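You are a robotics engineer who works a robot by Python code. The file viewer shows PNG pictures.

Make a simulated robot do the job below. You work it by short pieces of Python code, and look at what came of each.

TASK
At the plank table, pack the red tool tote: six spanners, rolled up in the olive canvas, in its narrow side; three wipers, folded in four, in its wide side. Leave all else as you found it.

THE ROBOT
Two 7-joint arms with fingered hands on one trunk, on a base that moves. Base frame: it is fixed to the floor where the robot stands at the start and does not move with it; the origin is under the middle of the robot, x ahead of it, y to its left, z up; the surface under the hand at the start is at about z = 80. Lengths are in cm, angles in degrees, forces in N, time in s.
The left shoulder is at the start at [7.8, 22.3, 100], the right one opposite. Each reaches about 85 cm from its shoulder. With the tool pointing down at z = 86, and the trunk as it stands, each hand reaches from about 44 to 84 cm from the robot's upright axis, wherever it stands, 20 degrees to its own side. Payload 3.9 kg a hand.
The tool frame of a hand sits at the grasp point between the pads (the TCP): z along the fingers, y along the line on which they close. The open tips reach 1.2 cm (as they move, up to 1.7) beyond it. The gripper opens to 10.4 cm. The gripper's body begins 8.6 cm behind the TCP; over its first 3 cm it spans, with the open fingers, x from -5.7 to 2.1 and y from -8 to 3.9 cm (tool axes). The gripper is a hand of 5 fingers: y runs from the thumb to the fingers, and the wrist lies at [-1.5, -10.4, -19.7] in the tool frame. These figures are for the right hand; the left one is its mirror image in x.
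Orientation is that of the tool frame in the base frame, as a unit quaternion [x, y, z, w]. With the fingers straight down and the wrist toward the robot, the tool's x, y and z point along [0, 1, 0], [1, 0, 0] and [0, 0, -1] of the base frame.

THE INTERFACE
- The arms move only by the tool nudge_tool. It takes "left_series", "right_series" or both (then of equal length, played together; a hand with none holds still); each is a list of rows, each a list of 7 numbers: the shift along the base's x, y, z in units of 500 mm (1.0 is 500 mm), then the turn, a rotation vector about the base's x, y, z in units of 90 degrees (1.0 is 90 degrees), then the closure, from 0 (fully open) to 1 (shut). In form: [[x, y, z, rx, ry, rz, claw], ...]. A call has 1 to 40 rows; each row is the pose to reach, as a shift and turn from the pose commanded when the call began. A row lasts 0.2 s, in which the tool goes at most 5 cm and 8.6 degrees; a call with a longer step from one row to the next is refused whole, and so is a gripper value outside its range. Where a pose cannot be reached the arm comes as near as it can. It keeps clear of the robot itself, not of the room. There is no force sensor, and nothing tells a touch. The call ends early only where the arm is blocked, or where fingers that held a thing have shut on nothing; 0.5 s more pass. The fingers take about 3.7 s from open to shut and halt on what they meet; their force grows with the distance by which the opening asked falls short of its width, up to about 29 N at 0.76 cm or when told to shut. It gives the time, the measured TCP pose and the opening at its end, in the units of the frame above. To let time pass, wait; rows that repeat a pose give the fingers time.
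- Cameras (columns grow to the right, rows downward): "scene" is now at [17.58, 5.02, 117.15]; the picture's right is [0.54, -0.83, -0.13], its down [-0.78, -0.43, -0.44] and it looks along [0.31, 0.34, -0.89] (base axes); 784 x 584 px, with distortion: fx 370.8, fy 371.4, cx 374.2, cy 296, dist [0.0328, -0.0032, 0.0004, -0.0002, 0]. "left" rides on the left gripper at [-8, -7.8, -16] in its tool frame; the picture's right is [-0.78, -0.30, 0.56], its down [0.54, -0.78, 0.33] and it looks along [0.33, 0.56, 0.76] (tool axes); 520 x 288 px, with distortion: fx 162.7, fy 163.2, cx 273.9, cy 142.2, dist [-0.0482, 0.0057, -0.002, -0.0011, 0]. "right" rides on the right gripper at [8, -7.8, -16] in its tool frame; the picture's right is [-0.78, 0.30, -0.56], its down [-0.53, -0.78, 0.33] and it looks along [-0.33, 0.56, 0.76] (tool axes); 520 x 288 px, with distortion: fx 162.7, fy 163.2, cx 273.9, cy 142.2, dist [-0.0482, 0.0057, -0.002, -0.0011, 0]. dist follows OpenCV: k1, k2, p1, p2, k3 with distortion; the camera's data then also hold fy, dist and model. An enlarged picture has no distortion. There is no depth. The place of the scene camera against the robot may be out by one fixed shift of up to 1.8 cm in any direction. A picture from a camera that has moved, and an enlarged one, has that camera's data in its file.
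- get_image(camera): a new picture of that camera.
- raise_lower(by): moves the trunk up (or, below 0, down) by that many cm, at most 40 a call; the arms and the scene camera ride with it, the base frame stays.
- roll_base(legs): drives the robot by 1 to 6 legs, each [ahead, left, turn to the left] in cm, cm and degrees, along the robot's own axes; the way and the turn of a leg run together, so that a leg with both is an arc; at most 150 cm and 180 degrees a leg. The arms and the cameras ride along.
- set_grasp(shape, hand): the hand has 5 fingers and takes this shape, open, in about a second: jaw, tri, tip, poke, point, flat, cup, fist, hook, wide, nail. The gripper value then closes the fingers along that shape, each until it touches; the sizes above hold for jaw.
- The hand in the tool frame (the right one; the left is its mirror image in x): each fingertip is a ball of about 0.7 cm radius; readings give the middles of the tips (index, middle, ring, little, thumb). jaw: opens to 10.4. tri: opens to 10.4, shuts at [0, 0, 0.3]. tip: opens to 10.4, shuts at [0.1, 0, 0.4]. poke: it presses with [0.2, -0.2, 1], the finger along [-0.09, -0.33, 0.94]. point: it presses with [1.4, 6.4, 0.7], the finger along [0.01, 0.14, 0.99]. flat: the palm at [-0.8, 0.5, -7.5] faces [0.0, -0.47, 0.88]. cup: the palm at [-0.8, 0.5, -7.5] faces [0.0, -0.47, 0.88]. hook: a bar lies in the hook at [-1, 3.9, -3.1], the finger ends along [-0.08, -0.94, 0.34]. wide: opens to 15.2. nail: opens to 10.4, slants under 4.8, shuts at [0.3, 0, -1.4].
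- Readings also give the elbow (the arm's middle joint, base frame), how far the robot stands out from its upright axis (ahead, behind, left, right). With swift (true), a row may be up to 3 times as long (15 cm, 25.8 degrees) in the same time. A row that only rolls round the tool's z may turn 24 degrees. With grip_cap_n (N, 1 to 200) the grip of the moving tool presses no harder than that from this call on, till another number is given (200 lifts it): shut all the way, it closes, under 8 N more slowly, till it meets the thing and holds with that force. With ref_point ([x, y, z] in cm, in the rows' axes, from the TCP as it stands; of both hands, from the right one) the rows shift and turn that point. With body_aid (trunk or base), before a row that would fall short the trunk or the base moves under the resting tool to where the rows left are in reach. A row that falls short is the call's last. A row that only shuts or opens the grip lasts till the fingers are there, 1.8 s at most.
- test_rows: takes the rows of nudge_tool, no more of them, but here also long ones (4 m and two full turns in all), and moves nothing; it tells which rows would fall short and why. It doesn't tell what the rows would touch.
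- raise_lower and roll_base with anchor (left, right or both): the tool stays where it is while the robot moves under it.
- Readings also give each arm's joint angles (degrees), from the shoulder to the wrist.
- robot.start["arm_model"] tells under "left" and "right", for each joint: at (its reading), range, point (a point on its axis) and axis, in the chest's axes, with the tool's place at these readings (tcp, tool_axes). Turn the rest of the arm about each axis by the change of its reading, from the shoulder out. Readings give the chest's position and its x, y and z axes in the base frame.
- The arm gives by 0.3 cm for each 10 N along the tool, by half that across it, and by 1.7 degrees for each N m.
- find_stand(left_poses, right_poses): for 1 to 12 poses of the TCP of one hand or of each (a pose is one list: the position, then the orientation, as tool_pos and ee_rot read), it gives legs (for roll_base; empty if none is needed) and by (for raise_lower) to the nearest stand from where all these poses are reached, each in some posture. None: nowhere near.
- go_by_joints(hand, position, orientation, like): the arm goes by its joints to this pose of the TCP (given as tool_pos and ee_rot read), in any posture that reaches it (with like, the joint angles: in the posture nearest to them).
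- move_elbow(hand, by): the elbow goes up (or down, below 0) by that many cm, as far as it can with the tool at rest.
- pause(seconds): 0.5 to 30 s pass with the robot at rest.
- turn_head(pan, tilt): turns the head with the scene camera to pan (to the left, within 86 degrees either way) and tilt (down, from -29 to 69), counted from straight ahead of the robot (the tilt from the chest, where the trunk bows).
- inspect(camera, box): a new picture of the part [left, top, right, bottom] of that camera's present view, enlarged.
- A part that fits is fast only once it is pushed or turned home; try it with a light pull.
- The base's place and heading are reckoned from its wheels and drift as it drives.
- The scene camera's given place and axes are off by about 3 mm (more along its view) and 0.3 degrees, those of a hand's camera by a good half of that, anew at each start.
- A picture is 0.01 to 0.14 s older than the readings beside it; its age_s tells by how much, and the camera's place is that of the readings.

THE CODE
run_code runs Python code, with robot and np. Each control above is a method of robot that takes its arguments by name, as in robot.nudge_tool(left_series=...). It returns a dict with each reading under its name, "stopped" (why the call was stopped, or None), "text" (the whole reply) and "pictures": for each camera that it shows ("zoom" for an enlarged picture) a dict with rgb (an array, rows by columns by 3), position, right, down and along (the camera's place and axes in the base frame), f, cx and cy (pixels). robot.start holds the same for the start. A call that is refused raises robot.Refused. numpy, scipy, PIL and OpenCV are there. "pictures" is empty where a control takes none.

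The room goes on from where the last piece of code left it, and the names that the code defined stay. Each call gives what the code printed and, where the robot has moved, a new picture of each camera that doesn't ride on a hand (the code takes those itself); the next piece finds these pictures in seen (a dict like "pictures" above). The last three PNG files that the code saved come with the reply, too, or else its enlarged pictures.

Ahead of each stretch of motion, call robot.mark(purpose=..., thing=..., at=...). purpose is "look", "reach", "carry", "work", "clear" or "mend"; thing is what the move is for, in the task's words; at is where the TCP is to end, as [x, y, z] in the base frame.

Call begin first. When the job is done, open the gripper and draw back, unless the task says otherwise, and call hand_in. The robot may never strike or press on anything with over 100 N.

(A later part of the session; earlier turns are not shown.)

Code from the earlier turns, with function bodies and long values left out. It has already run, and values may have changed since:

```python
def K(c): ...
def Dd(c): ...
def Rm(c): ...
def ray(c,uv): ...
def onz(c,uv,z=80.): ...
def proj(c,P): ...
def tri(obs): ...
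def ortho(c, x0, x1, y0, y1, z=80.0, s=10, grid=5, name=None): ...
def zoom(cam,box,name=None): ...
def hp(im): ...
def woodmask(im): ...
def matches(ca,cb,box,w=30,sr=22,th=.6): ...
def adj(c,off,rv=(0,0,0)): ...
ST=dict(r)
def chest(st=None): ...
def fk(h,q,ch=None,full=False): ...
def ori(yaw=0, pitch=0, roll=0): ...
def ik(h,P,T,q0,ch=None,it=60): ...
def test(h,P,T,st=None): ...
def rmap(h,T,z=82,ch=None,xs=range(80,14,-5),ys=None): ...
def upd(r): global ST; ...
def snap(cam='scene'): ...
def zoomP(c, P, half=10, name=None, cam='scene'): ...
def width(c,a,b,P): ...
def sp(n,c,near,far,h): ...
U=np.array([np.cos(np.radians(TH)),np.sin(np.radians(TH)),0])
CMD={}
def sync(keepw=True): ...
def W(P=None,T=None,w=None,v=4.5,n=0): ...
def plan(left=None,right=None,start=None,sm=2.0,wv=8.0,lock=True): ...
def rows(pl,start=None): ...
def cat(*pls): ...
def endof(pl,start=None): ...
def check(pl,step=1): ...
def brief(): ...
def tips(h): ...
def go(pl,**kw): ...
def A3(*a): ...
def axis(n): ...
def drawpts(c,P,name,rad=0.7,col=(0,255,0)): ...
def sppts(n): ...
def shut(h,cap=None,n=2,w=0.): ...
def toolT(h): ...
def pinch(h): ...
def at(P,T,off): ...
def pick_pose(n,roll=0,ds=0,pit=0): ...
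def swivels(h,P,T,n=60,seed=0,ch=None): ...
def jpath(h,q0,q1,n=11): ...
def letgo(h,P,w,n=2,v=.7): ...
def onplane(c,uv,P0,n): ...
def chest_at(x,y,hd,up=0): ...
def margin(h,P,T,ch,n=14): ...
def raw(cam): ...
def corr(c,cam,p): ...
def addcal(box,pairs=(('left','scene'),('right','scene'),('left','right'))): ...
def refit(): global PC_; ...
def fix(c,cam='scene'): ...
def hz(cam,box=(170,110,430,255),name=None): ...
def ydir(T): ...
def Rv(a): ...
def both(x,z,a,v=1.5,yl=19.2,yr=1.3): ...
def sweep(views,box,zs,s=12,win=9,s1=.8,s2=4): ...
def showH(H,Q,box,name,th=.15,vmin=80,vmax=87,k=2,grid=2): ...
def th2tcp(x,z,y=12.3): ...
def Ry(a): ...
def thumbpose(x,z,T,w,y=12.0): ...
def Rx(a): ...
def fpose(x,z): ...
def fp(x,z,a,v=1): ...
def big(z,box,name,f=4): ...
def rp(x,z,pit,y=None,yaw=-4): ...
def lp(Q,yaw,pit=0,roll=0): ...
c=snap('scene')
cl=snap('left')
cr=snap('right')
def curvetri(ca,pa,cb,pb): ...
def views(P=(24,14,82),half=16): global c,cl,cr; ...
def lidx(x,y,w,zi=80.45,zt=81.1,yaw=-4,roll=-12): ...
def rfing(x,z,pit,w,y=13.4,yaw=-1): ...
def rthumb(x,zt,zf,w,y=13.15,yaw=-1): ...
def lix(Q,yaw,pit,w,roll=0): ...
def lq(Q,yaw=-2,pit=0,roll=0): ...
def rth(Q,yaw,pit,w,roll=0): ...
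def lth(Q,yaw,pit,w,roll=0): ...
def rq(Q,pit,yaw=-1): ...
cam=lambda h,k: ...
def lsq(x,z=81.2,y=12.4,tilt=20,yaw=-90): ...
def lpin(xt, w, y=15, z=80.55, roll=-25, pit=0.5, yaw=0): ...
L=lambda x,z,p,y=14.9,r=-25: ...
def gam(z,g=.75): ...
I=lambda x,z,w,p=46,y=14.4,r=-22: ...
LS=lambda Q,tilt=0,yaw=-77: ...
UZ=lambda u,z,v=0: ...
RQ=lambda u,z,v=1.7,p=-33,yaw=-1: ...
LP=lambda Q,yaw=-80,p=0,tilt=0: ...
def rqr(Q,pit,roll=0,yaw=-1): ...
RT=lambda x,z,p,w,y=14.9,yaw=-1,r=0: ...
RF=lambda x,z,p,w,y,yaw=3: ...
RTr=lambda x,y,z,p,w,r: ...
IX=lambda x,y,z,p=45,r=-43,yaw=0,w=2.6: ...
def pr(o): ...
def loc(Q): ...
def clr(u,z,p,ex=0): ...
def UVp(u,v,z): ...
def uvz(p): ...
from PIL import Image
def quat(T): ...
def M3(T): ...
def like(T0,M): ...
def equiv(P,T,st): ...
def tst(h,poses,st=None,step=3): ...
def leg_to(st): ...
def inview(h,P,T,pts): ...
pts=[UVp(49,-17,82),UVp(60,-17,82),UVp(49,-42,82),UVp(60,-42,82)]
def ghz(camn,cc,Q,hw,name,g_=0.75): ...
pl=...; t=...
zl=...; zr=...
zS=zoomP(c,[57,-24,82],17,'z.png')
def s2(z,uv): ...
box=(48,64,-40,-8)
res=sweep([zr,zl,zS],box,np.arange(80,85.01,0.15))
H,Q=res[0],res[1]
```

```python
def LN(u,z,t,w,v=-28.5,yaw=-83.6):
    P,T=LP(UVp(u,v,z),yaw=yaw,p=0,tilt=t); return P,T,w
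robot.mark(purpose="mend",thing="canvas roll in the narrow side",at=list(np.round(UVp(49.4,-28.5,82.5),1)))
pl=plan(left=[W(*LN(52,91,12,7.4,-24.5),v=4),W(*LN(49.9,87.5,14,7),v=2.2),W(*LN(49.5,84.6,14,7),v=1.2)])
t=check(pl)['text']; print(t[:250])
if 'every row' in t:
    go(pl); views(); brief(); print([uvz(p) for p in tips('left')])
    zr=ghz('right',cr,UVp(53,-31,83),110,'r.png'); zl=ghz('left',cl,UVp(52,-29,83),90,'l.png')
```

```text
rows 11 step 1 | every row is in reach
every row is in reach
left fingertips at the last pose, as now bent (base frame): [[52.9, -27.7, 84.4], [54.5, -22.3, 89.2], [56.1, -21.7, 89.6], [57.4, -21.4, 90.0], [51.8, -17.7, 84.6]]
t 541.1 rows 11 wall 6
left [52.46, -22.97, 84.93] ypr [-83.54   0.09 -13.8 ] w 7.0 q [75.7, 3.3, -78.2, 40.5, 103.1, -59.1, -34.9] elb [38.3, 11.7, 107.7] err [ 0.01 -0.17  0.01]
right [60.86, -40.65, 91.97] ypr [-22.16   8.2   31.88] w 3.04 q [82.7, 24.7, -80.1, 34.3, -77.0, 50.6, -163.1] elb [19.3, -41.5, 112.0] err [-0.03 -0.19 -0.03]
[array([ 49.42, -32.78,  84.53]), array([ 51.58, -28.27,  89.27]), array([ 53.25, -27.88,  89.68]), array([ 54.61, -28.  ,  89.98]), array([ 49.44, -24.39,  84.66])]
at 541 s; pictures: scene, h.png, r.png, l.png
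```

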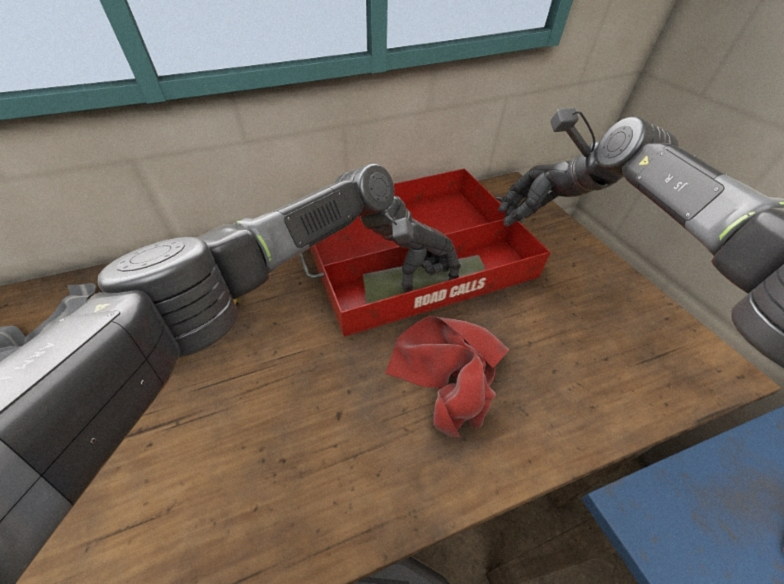

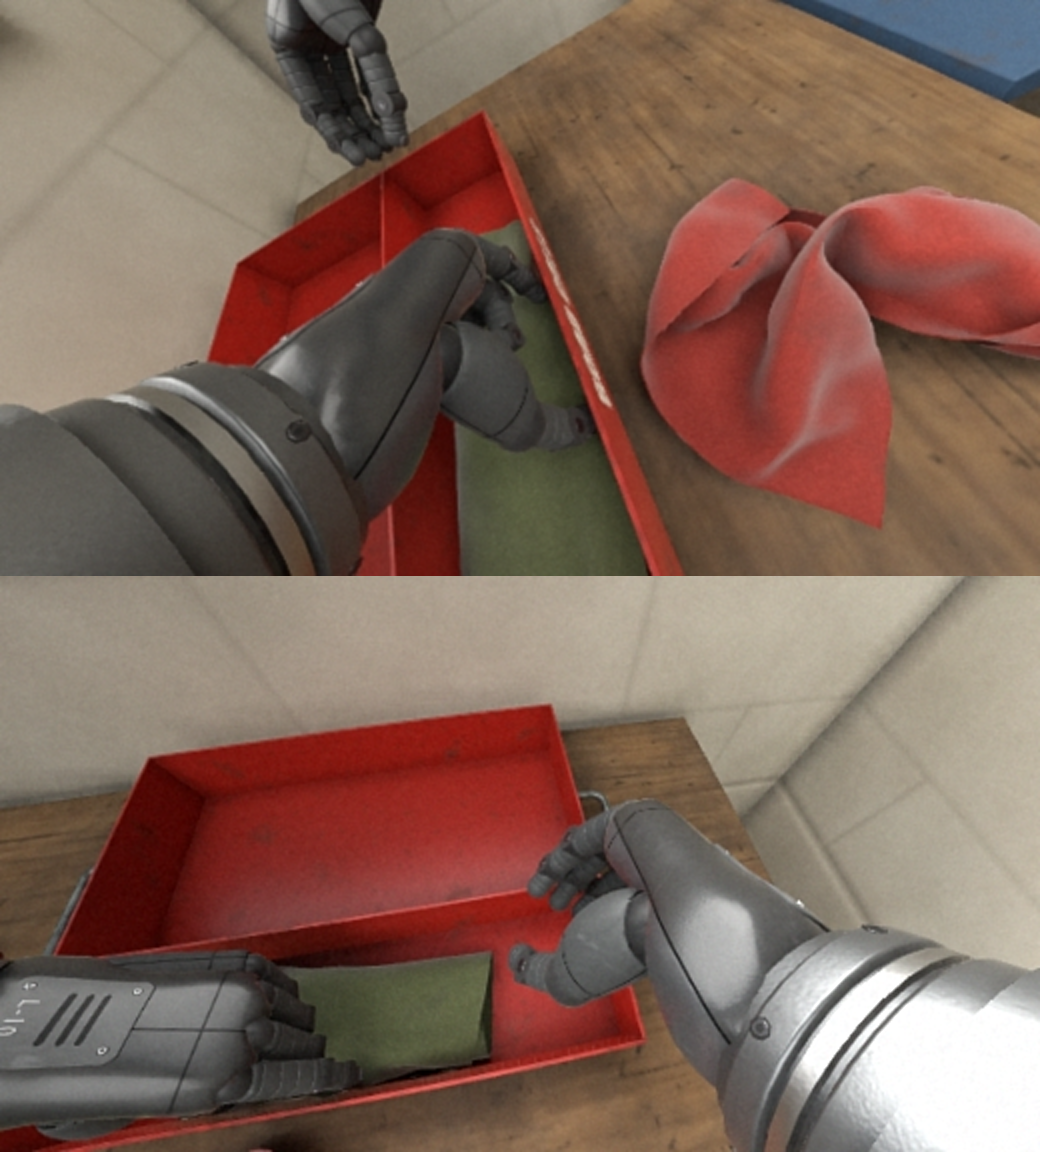

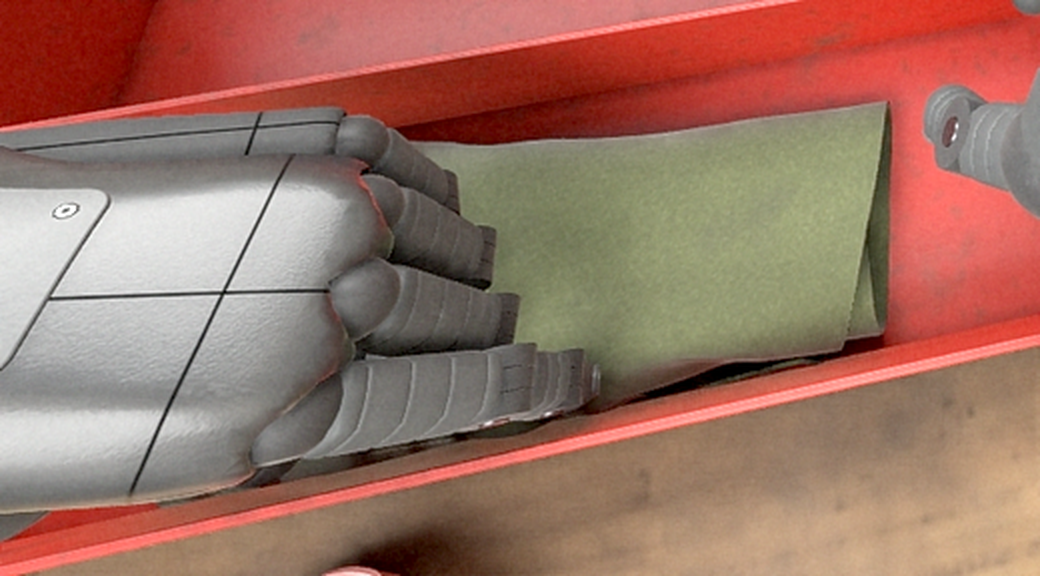

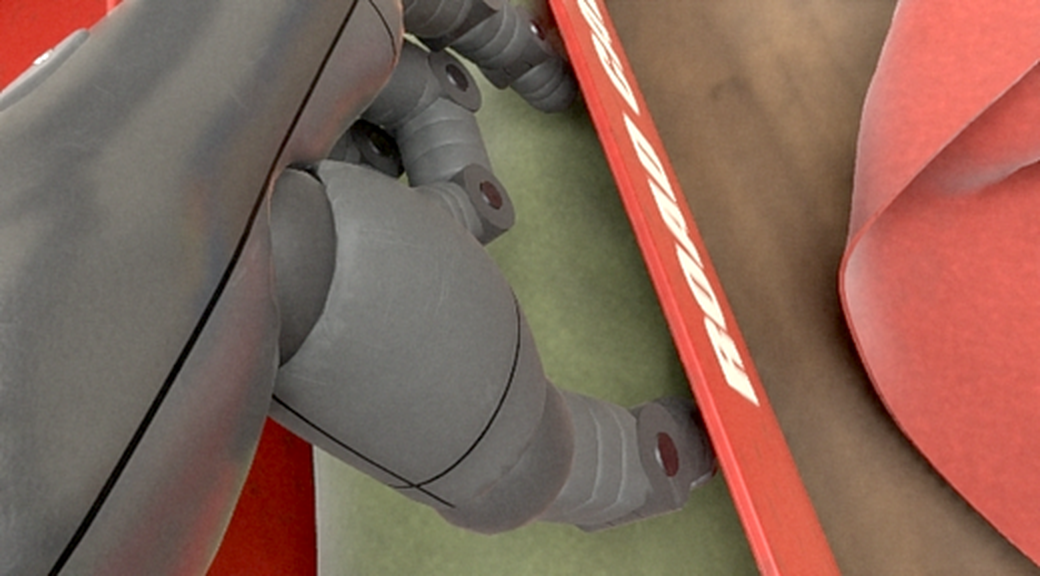

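```python
def zerr(h='left'): return ST[h+'_tool_pos'][2]-CMD[h][0][2]
for z in [83.3,82.6,81.95,81.45]:
    go(plan(left=[W(*LN(49.35,z,14,7),v=0.7)],sm=0))
    e=np.array(ST['left_tool_pos'])-CMD['left'][0]
    print(z,uvz(e),[uvz(p) for p in tips('left')[[0,4]]],ST['left_grip_width'])
    if zerr()>0.14: break
views(); brief()
zr=ghz('right',cr,UVp(53,-31,83),110,'r.png'); zS=zoomP(c,[57,-24,82],17,'z.png')
```

```text
t 542.6 rows 2 wall 13
83.3 [ 0.04  0.01 -0.02] [array([ 49.32, -32.6 ,  83.2 ]), array([ 49.34, -24.21,  83.33])] 7.05
t 543.2 rows 1 wall 7
82.6 [ 0.04 -0.07  0.53] [array([ 49.32, -32.69,  83.08]), array([ 49.34, -24.29,  83.14])] 7.0
left [52.35, -22.88, 83.45] ypr [-83.6   -0.39 -13.72] w 7.0 q [74.0, 2.7, -77.4, 38.8, 102.9, -58.1, -37.1] elb [37.9, 11.5, 106.8] err [ 0.05 -0.07  0.53]
right [60.79, -40.57, 92.0] ypr [-22.16   8.2   31.88] w 3.04 q [82.7, 24.4, -80.0, 33.8, -76.9, 50.6, -163.4] elb [19.4, -41.4, 112.01] err [-0.1  -0.11  0.  ]
at 544 s; pictures: scene, h.png, r.png, z.png
```

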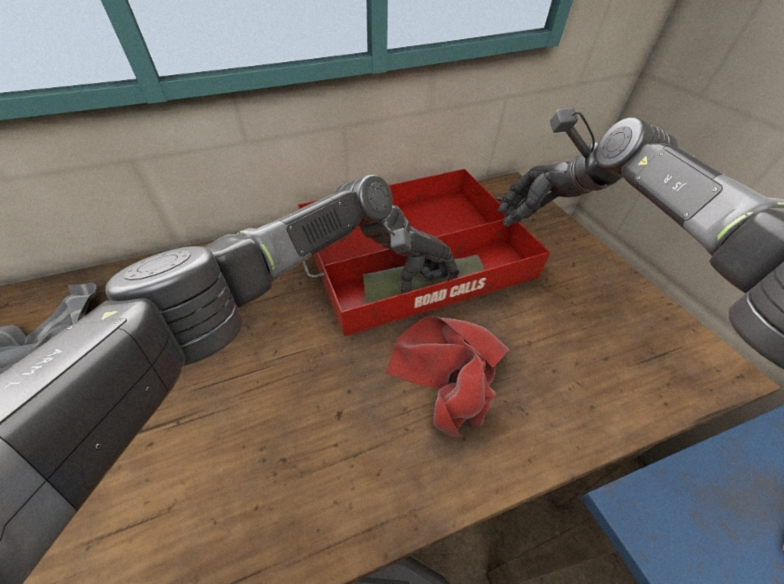

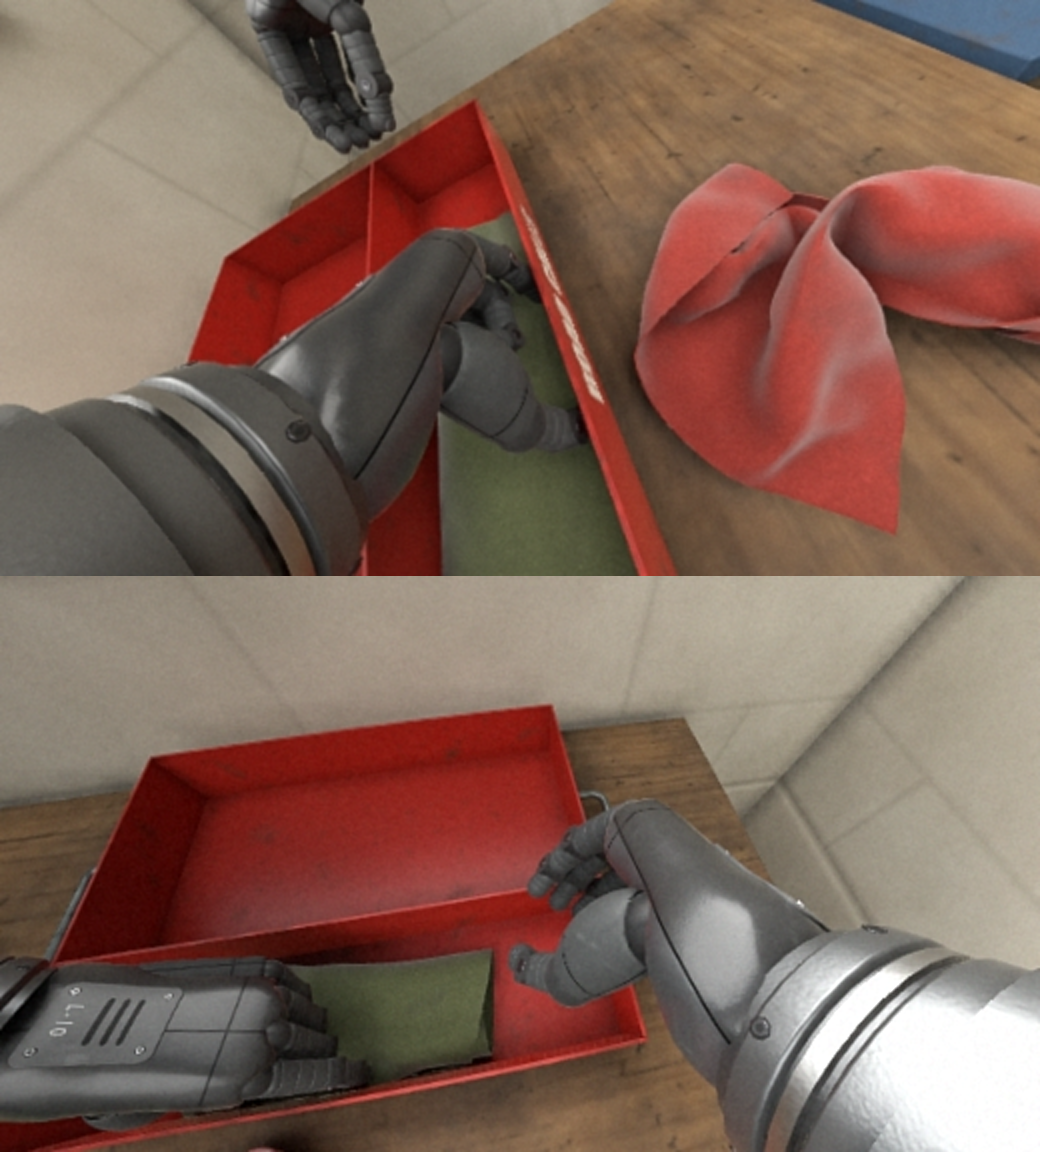

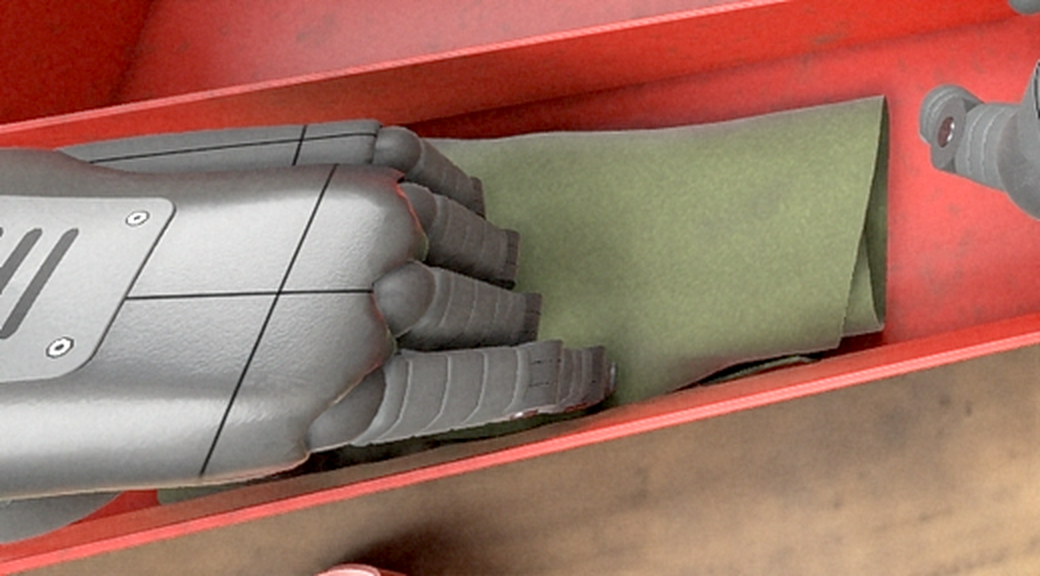

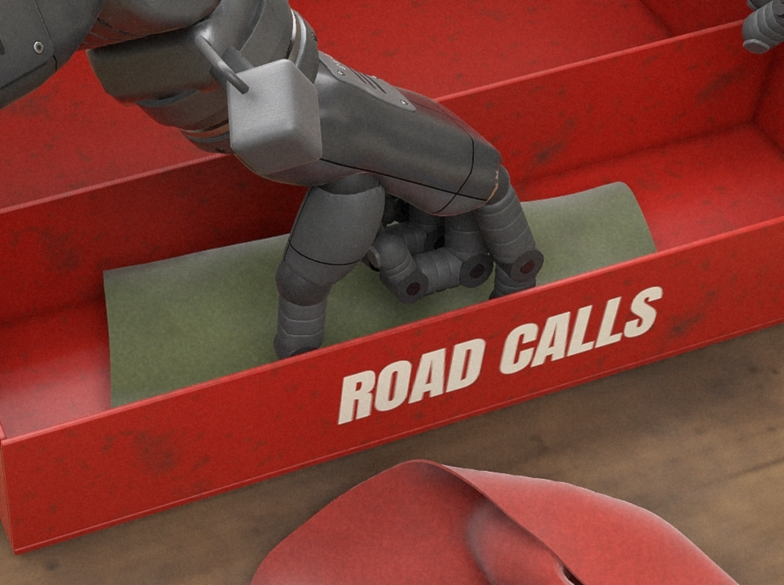

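```python
go(plan(left=[W(*LN(49.6,82.85,14,7),v=0.4),W(*LN(50.6,82.8,13,7),v=0.5),W(*LN(51.6,82.68,12,7),v=0.5)],sm=0))
e=np.array(ST['left_tool_pos'])-CMD['left'][0]
print(uvz(e),[uvz(p) for p in tips('left')[[0,4]]])
views(); brief()
zr=ghz('right',cr,UVp(53,-31,83),110,'r.png'); zS=zoomP(c,[57,-24,82],17,'z.png')
```

```text
t 545.1 rows 5 wall 21
[-0.18 -0.18  0.54] [array([ 51.25, -31.63,  83.18]), array([ 51.14, -24.97,  83.24])]
left [54.36, -22.76, 83.54] ypr [-83.74  -0.36 -12.43] w 5.17 q [75.1, -1.0, -75.7, 29.3, 103.7, -60.0, -43.5] elb [37.4, 9.4, 107.5] err [-0.16 -0.2   0.54]
right [60.76, -40.61, 92.0] ypr [-22.08   8.22  32.07] w 3.04 q [82.7, 24.3, -80.0, 33.6, -76.8, 50.7, -163.5] elb [19.4, -41.3, 111.9] err [-0.13 -0.15  0.  ]
at 545 s; pictures: scene, h.png, r.png, z.png
```

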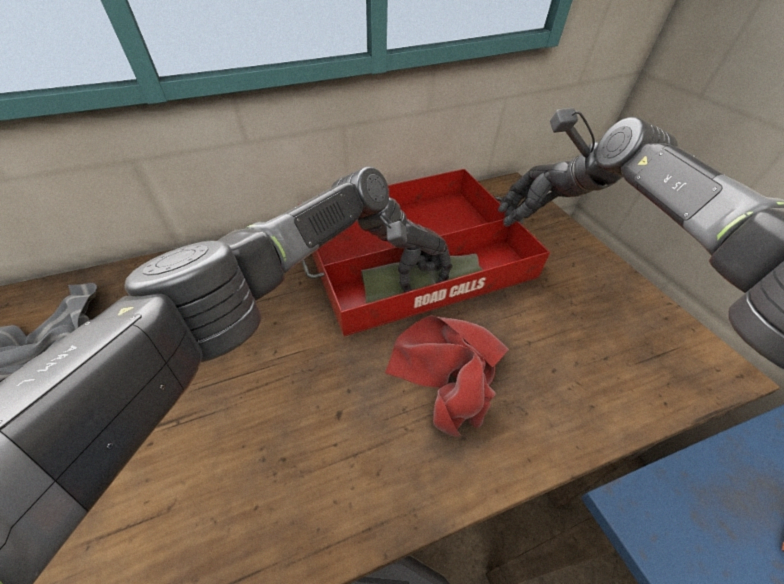

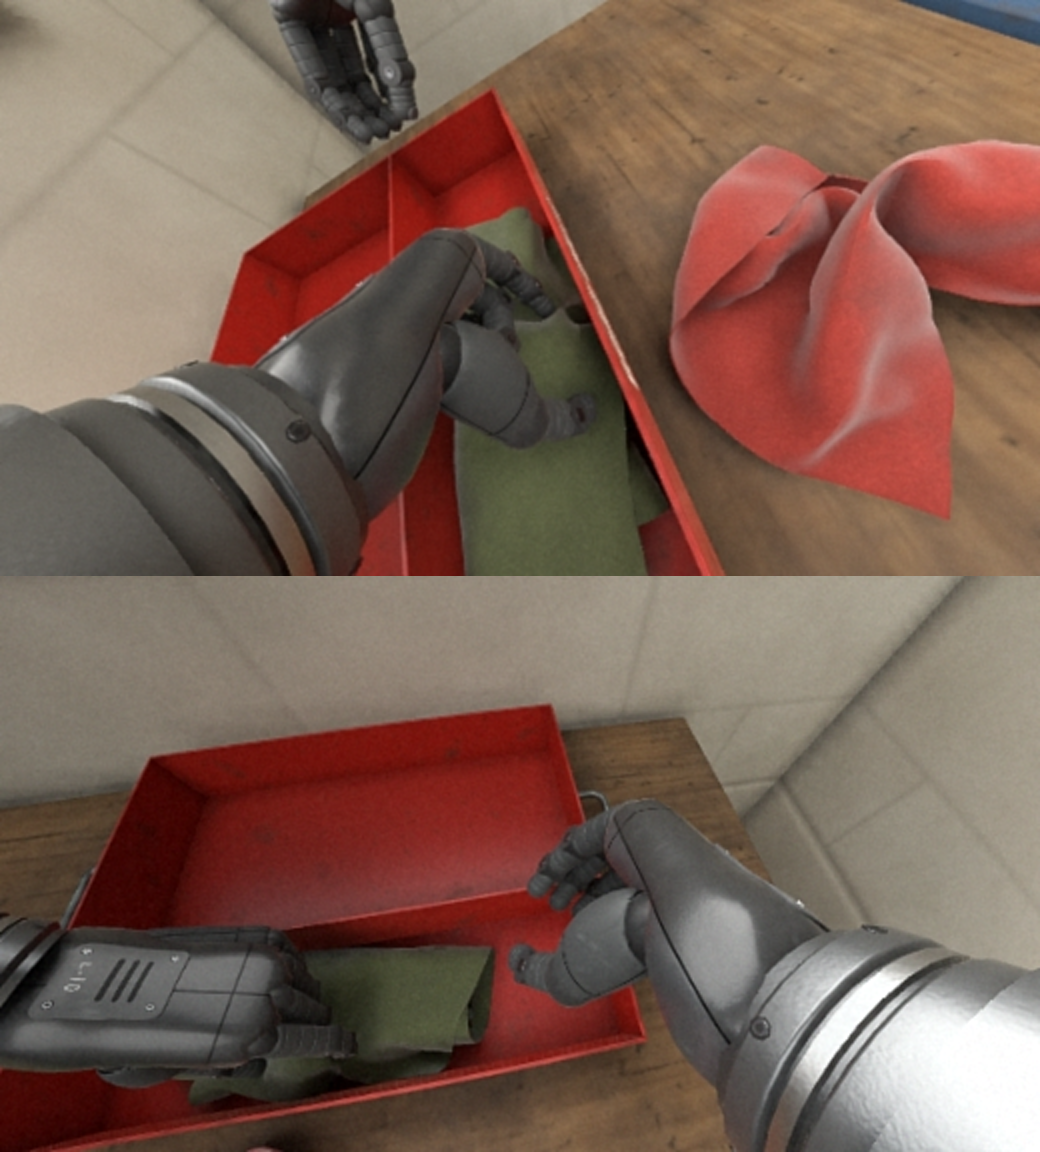

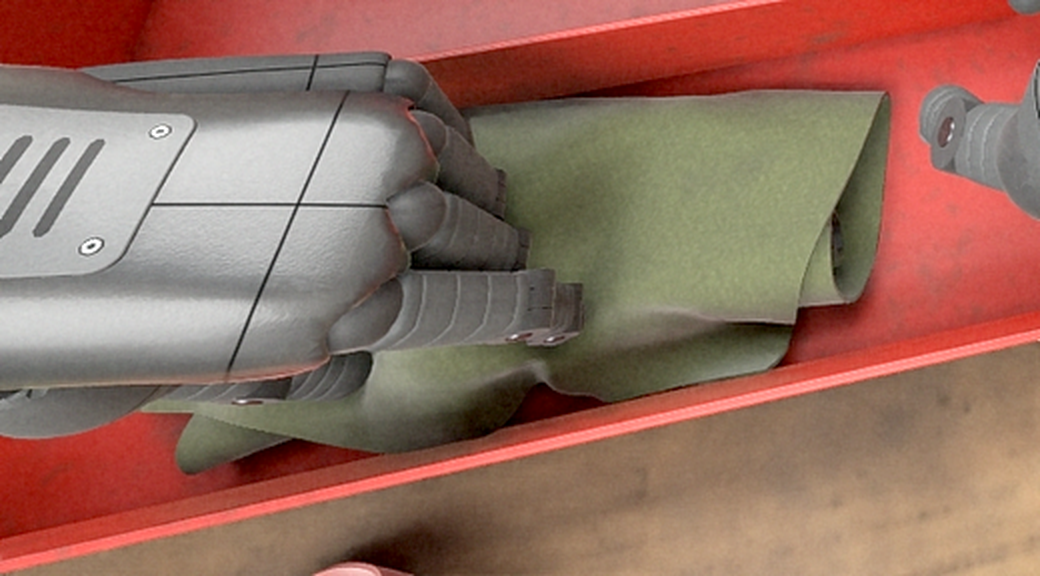

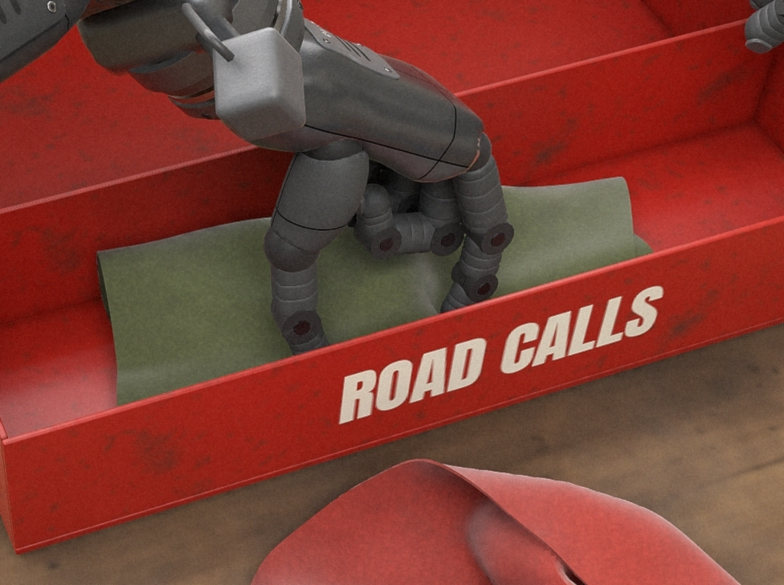

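```python
zr=ghz('right',cr,UVp(53,-39,82),48,'r.png',0.6)
zl=ghz('left',cl,UVp(51,-28,82),100,'l.png')
print(ST['left_fingertips'],ST['text'][:300])
```

```text
[[-0.14, 2.95, 0.42], [0.95, -0.36, -5.38], [2.49, -0.72, -6.23], [3.63, -0.71, -6.66], [-0.28, -3.71, 0.35]] t: 545.1
left_tool_pos: [54.36, -22.76, 83.54]
left_ee_rot: [0.993, 0.054, -0.108, 0.009]
left_grip_width: 5.17
left_shape: tip
left_fingertips: [[-0.14, 2.95, 0.42], [0.95, -0.36, -5.38], [2.49, -0.72, -6.23], [3.63, -0.71, -6.66], [-0.28, -3.71, 0.35]]
left_joint angles: [75.1, -1.0, -75.7, 29.3,
at 545 s; pictures: r.png, l.png
```

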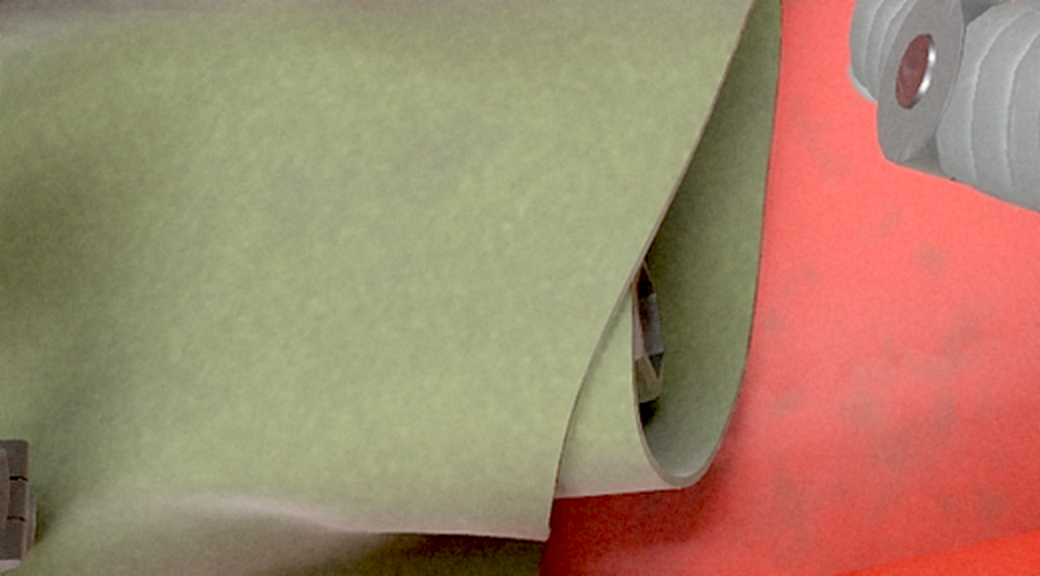

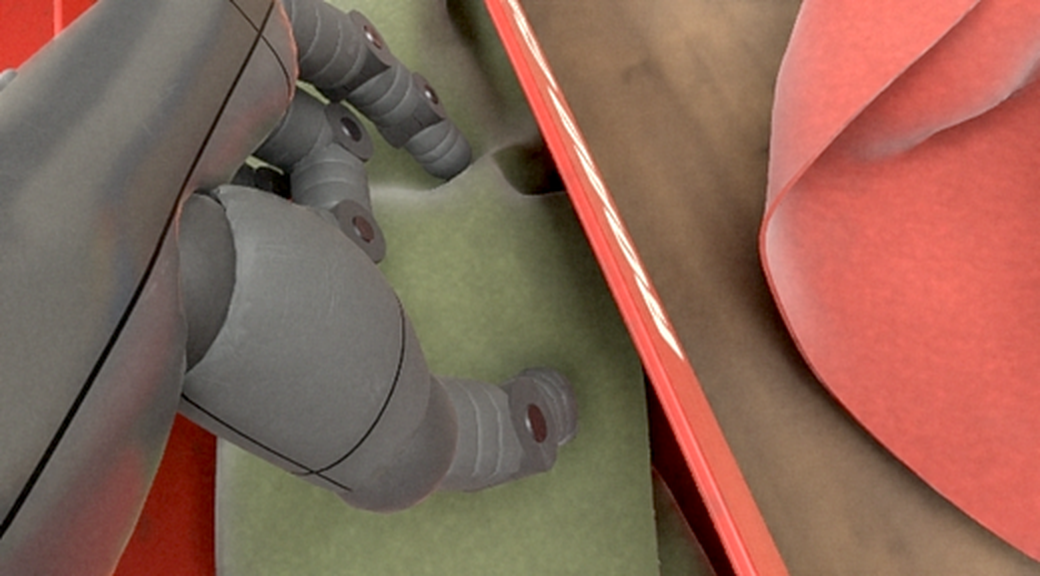

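```python
for (u,z,t) in [(52.7,82.95,8),(53.8,82.95,4)]:
    go(plan(left=[W(*LN(u,z,t,7),v=0.45)],sm=0))
    e=np.array(ST['left_tool_pos'])-CMD['left'][0]
    print(uvz(e),[uvz(p) for p in tips('left')[[0,4]]],ST['left_grip_width'])
    if e[2]>0.6 or e@U<-0.4 or e[2]<0.05: break
views(); brief()
zr=ghz('right',cr,UVp(53,-31,83),110,'r.png'); zS=zoomP(c,[57,-24,82],17,'z.png')
```

```text
t 546.3 rows 3 wall 16
[-0.11 -0.16  0.32] [array([ 52.43, -31.61,  83.22]), array([ 52.31, -24.95,  83.28])] 5.21
t 547.4 rows 3 wall 13
[-0.09 -0.19  0.36] [array([ 53.73, -31.68,  83.29]), array([ 53.5 , -25.01,  83.29])] 5.12
left [56.6, -22.52, 83.64] ypr [-83.67  -0.45  -4.27] w 5.12 q [75.8, 1.2, -77.9, 34.2, 98.7, -54.7, -41.9] elb [37.9, 10.5, 107.8] err [-0.06 -0.2   0.36]
right [60.82, -40.62, 91.94] ypr [-22.08   8.22  32.07] w 3.04 q [82.7, 24.3, -80.0, 33.6, -76.9, 50.7, -163.5] elb [19.4, -41.3, 111.9] err [-0.07 -0.16 -0.06]
at 547 s; pictures: scene, h.png, r.png, z.png
```

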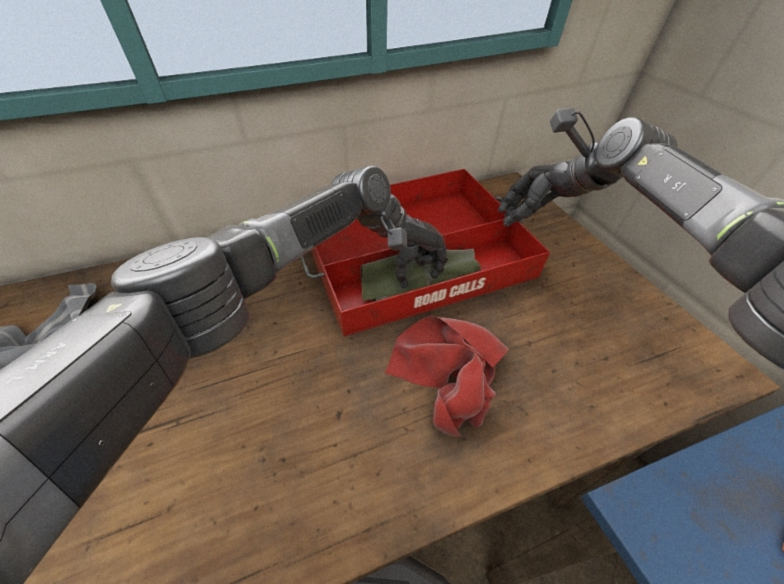

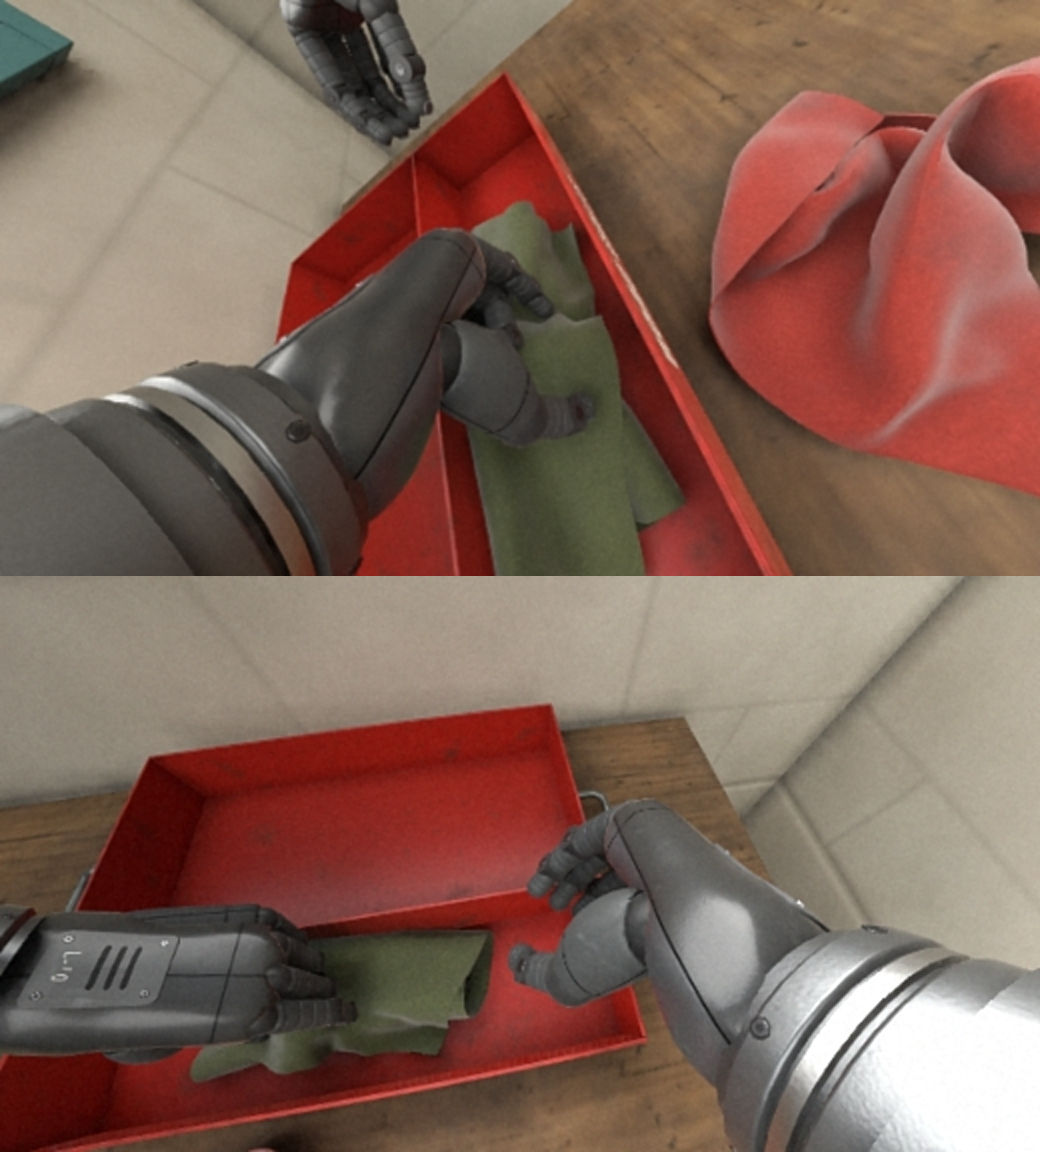

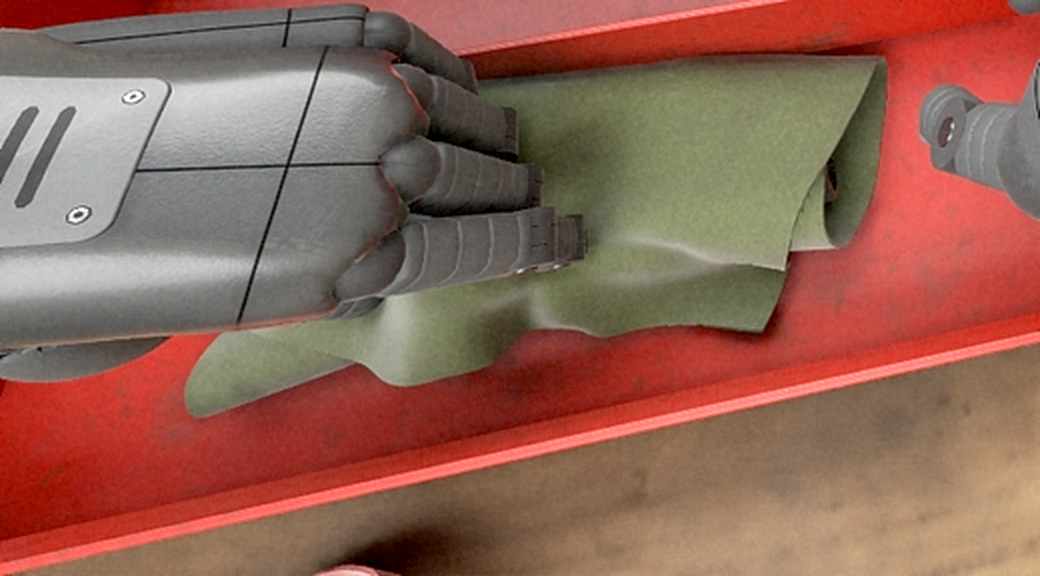

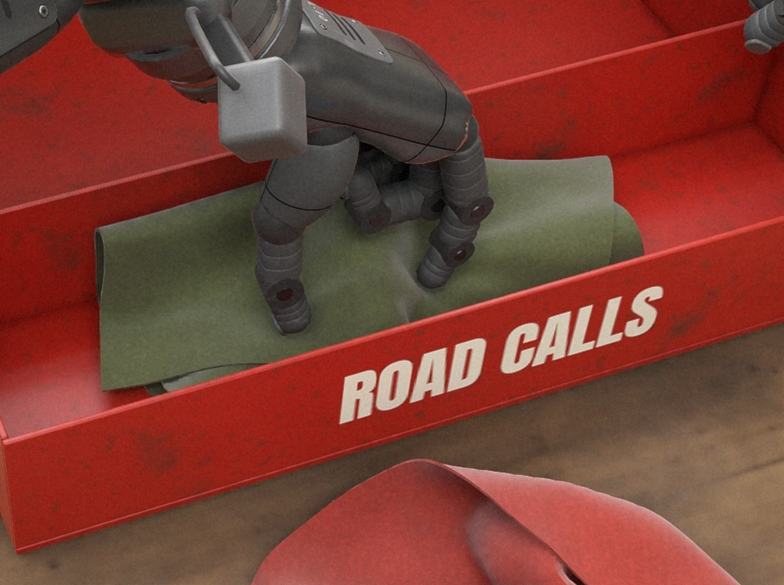

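```python
go(plan(left=[W(*LN(53.8,84.0,4,7),v=0.45),W(*LN(53.2,88,5,7,-27),v=1.5)],sm=0))
views(); brief()
zr=ghz('right',cr,UVp(53,-31,83),110,'r.png'); zS=zoomP(c,[57,-24,82],17,'z.png')
zl=ghz('left',cl,UVp(54,-25,82),150,'l.png')
```

```text
t 549.0 rows 6 wall 13
left [55.97, -20.86, 88.29] ypr [-83.45  -0.06  -4.94] w 7.21 q [79.9, 8.5, -80.6, 47.9, 99.0, -56.6, -32.4] elb [39.7, 14.4, 110.0] err [ 0.06  0.04 -0.04]
right [60.87, -40.63, 91.95] ypr [-22.16   8.2   31.88] w 3.04 q [82.7, 24.6, -80.0, 34.1, -76.9, 50.6, -163.3] elb [19.31, -41.4, 112.0] err [-0.02 -0.17 -0.05]
at 549 s; pictures: scene, r.png, z.png, l.png
```

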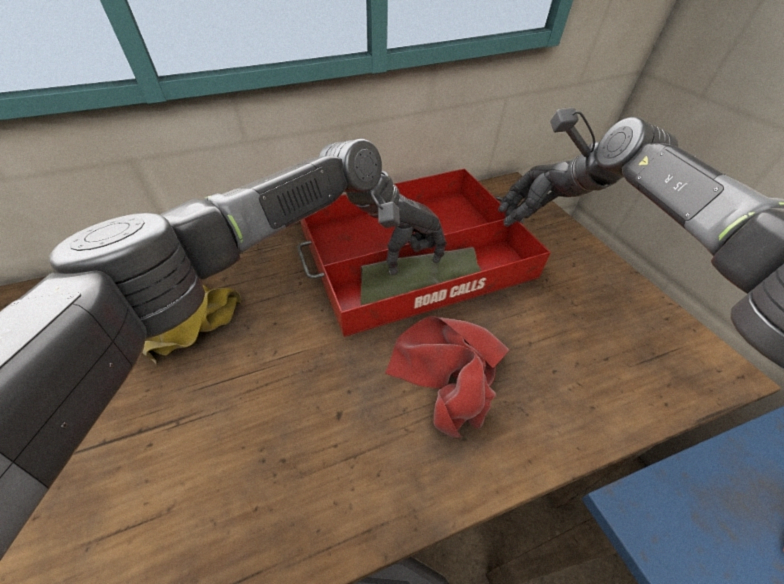

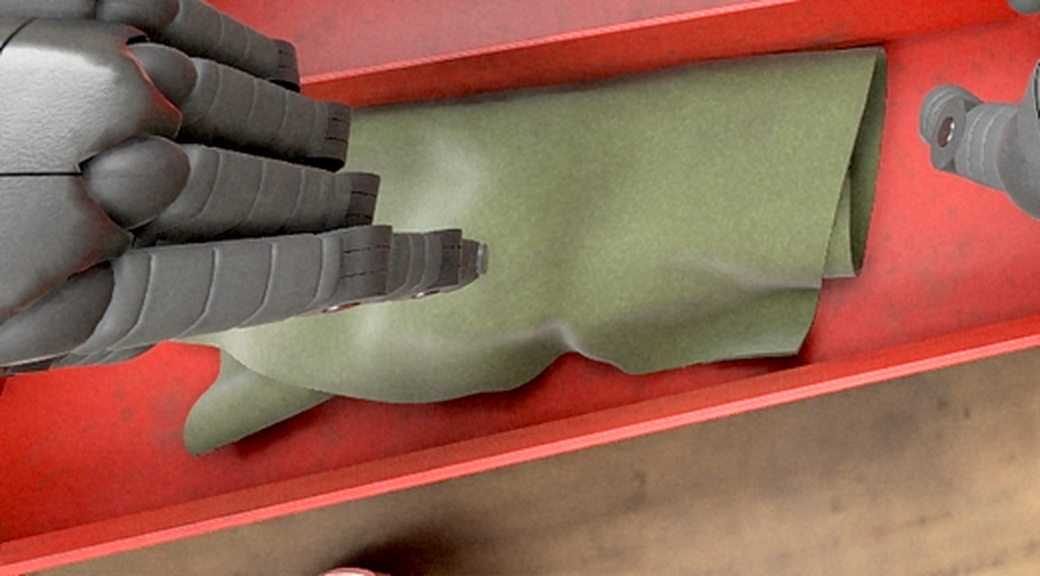

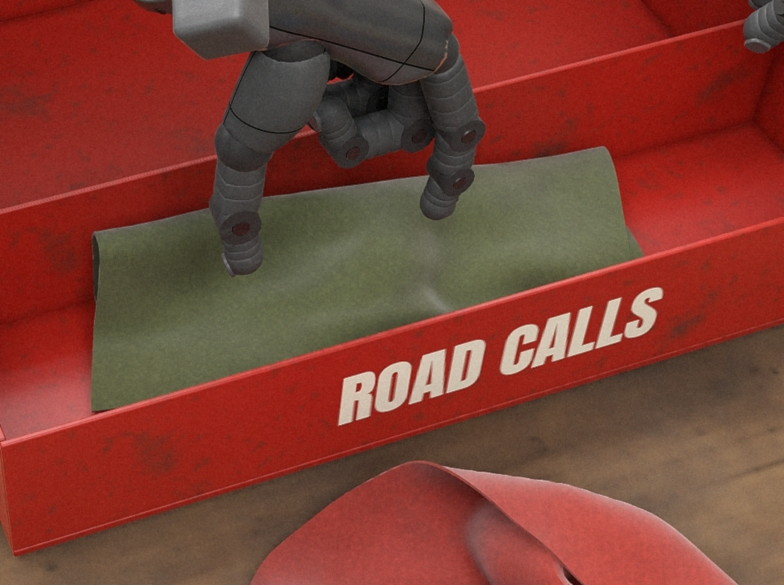

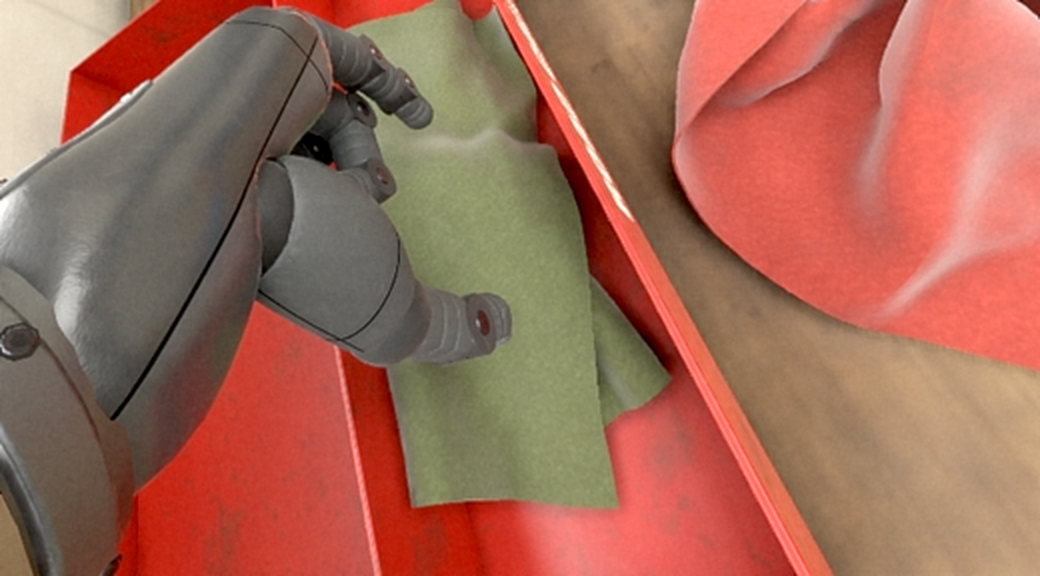

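```python
def T_(*o):
    p,e=tri([(z,(uv[0]/2,uv[1]/2)) if z is not zS else (z,uv) for z,uv in o]); return uvz(p).tolist(),np.round(e,2).tolist()
print('B left corner',T_((zl,(619,507)),(zS,(92,410)),(zr,(172,342))))
print('far top left',T_((zl,(412,507)),(zS,(93,232))))
print('near fold left',T_((zl,(671,378)),(zr,(192,454))))
print('far top right',T_((zr,(878,47)),(zS,(606,148))))
print('B right corner',T_((zl,(497,8)),(zr,(798,354))))
print('pleat',T_((zl,(495,130)),(zr,(560,324))))
for zz in [81,82,83]:
    print(zz,[uvz(onz(zr,s2(zr,q),zz))[:2].tolist() for q in [(858,276),(822,288),(635,373),(570,352),(510,388),(410,403),(330,394)]])
for zz in [83,84,85]: print(zz,uvz(onz(zS,(370,180),zz)),uvz(onz(zr,s2(zr,(520,92)),zz)))
```

```text
B left corner ([53.67, -16.16, 80.49], [0.18, 0.08, 0.23])
far top left ([59.66, -18.4, 84.86], [0.09, 0.09])
near fold left ([49.79, -19.2, 81.67], [0.02, 0.02])
far top right ([58.79, -43.24, 82.54], [0.22, 0.22])
B right corner ([48.9, -38.87, 81.24], [0.17, 0.17])
pleat ([51.53, -31.22, 82.7], [0.25, 0.25])
81 [[50.79, -41.21], [50.65, -39.85], [49.26, -33.11], [50.36, -30.8], [49.65, -28.83], [49.87, -25.48], [50.69, -22.71]]
82 [[50.78, -41.38], [50.65, -40.06], [49.3, -33.55], [50.37, -31.32], [49.68, -29.41], [49.89, -26.18], [50.68, -23.5]]
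83 [[50.77, -41.55], [50.64, -40.28], [49.34, -33.99], [50.37, -31.84], [49.71, -30.0], [49.91, -26.87], [50.67, -24.29]]
83 [ 60.08 -31.87  83.  ] [ 59.67 -29.24  83.  ]
84 [ 59.11 -31.31  84.  ] [ 59.34 -29.85  84.  ]
85 [ 58.14 -30.75  85.  ] [ 59.01 -30.46  85.  ]
at 549 s; pictures: none, as the robot has not moved
```

```python
def LN2(u,v,z,t,w,p=0,yaw=-83.6):
    P,T=LP(UVp(u,v,z),yaw=yaw,p=p,tilt=t); return P,T,w
robot.mark(purpose="mend",thing="canvas roll in the narrow side",at=list(np.round(UVp(50.6,-17.2,81),1)))
pl=plan(left=[W(*LN2(54,-19,88,-6,2.0,2),v=1.2),W(*LN2(54.4,-17,84.5,-11,0.7,3),v=1.2),W(*LN2(54.5,-16.9,81.9,-12,0.7,3),v=0.9),W(*LN2(54.4,-16.9,81.05,-12,0.7,3),v=0.5)],sm=1)
t=check(pl)['text']; print(t[:250])
if 'every row' in t:
    go(pl)
    e=np.array(ST['left_tool_pos'])-CMD['left'][0]
    print(uvz(e),[uvz(p) for p in tips('left')[[0,4]]],ST['left_grip_width'])
    views(); zS=zoomP(c,[57,-18,82],14,'z.png'); zl=ghz('left',cl,UVp(54,-19,82),110,'l.png')
```

```text
rows 18 step 1 | every row is in reach
every row is in reach
left fingertips at the last pose, as now bent (base frame): [[56.5, -14.9, 80.7], [55.8, -10.6, 86.1], [57.2, -10.2, 87.3], [58.1, -10.1, 88.2], [55.5, -6.5, 81.3]]
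t 552.9 rows 18 wall 9
[ 0.04 -0.04  0.3 ] [array([ 54.35, -17.95,  81.21]), array([ 54.45, -15.84,  81.54])] 0.76
at 553 s; pictures: scene, h.png, z.png, l.png
```

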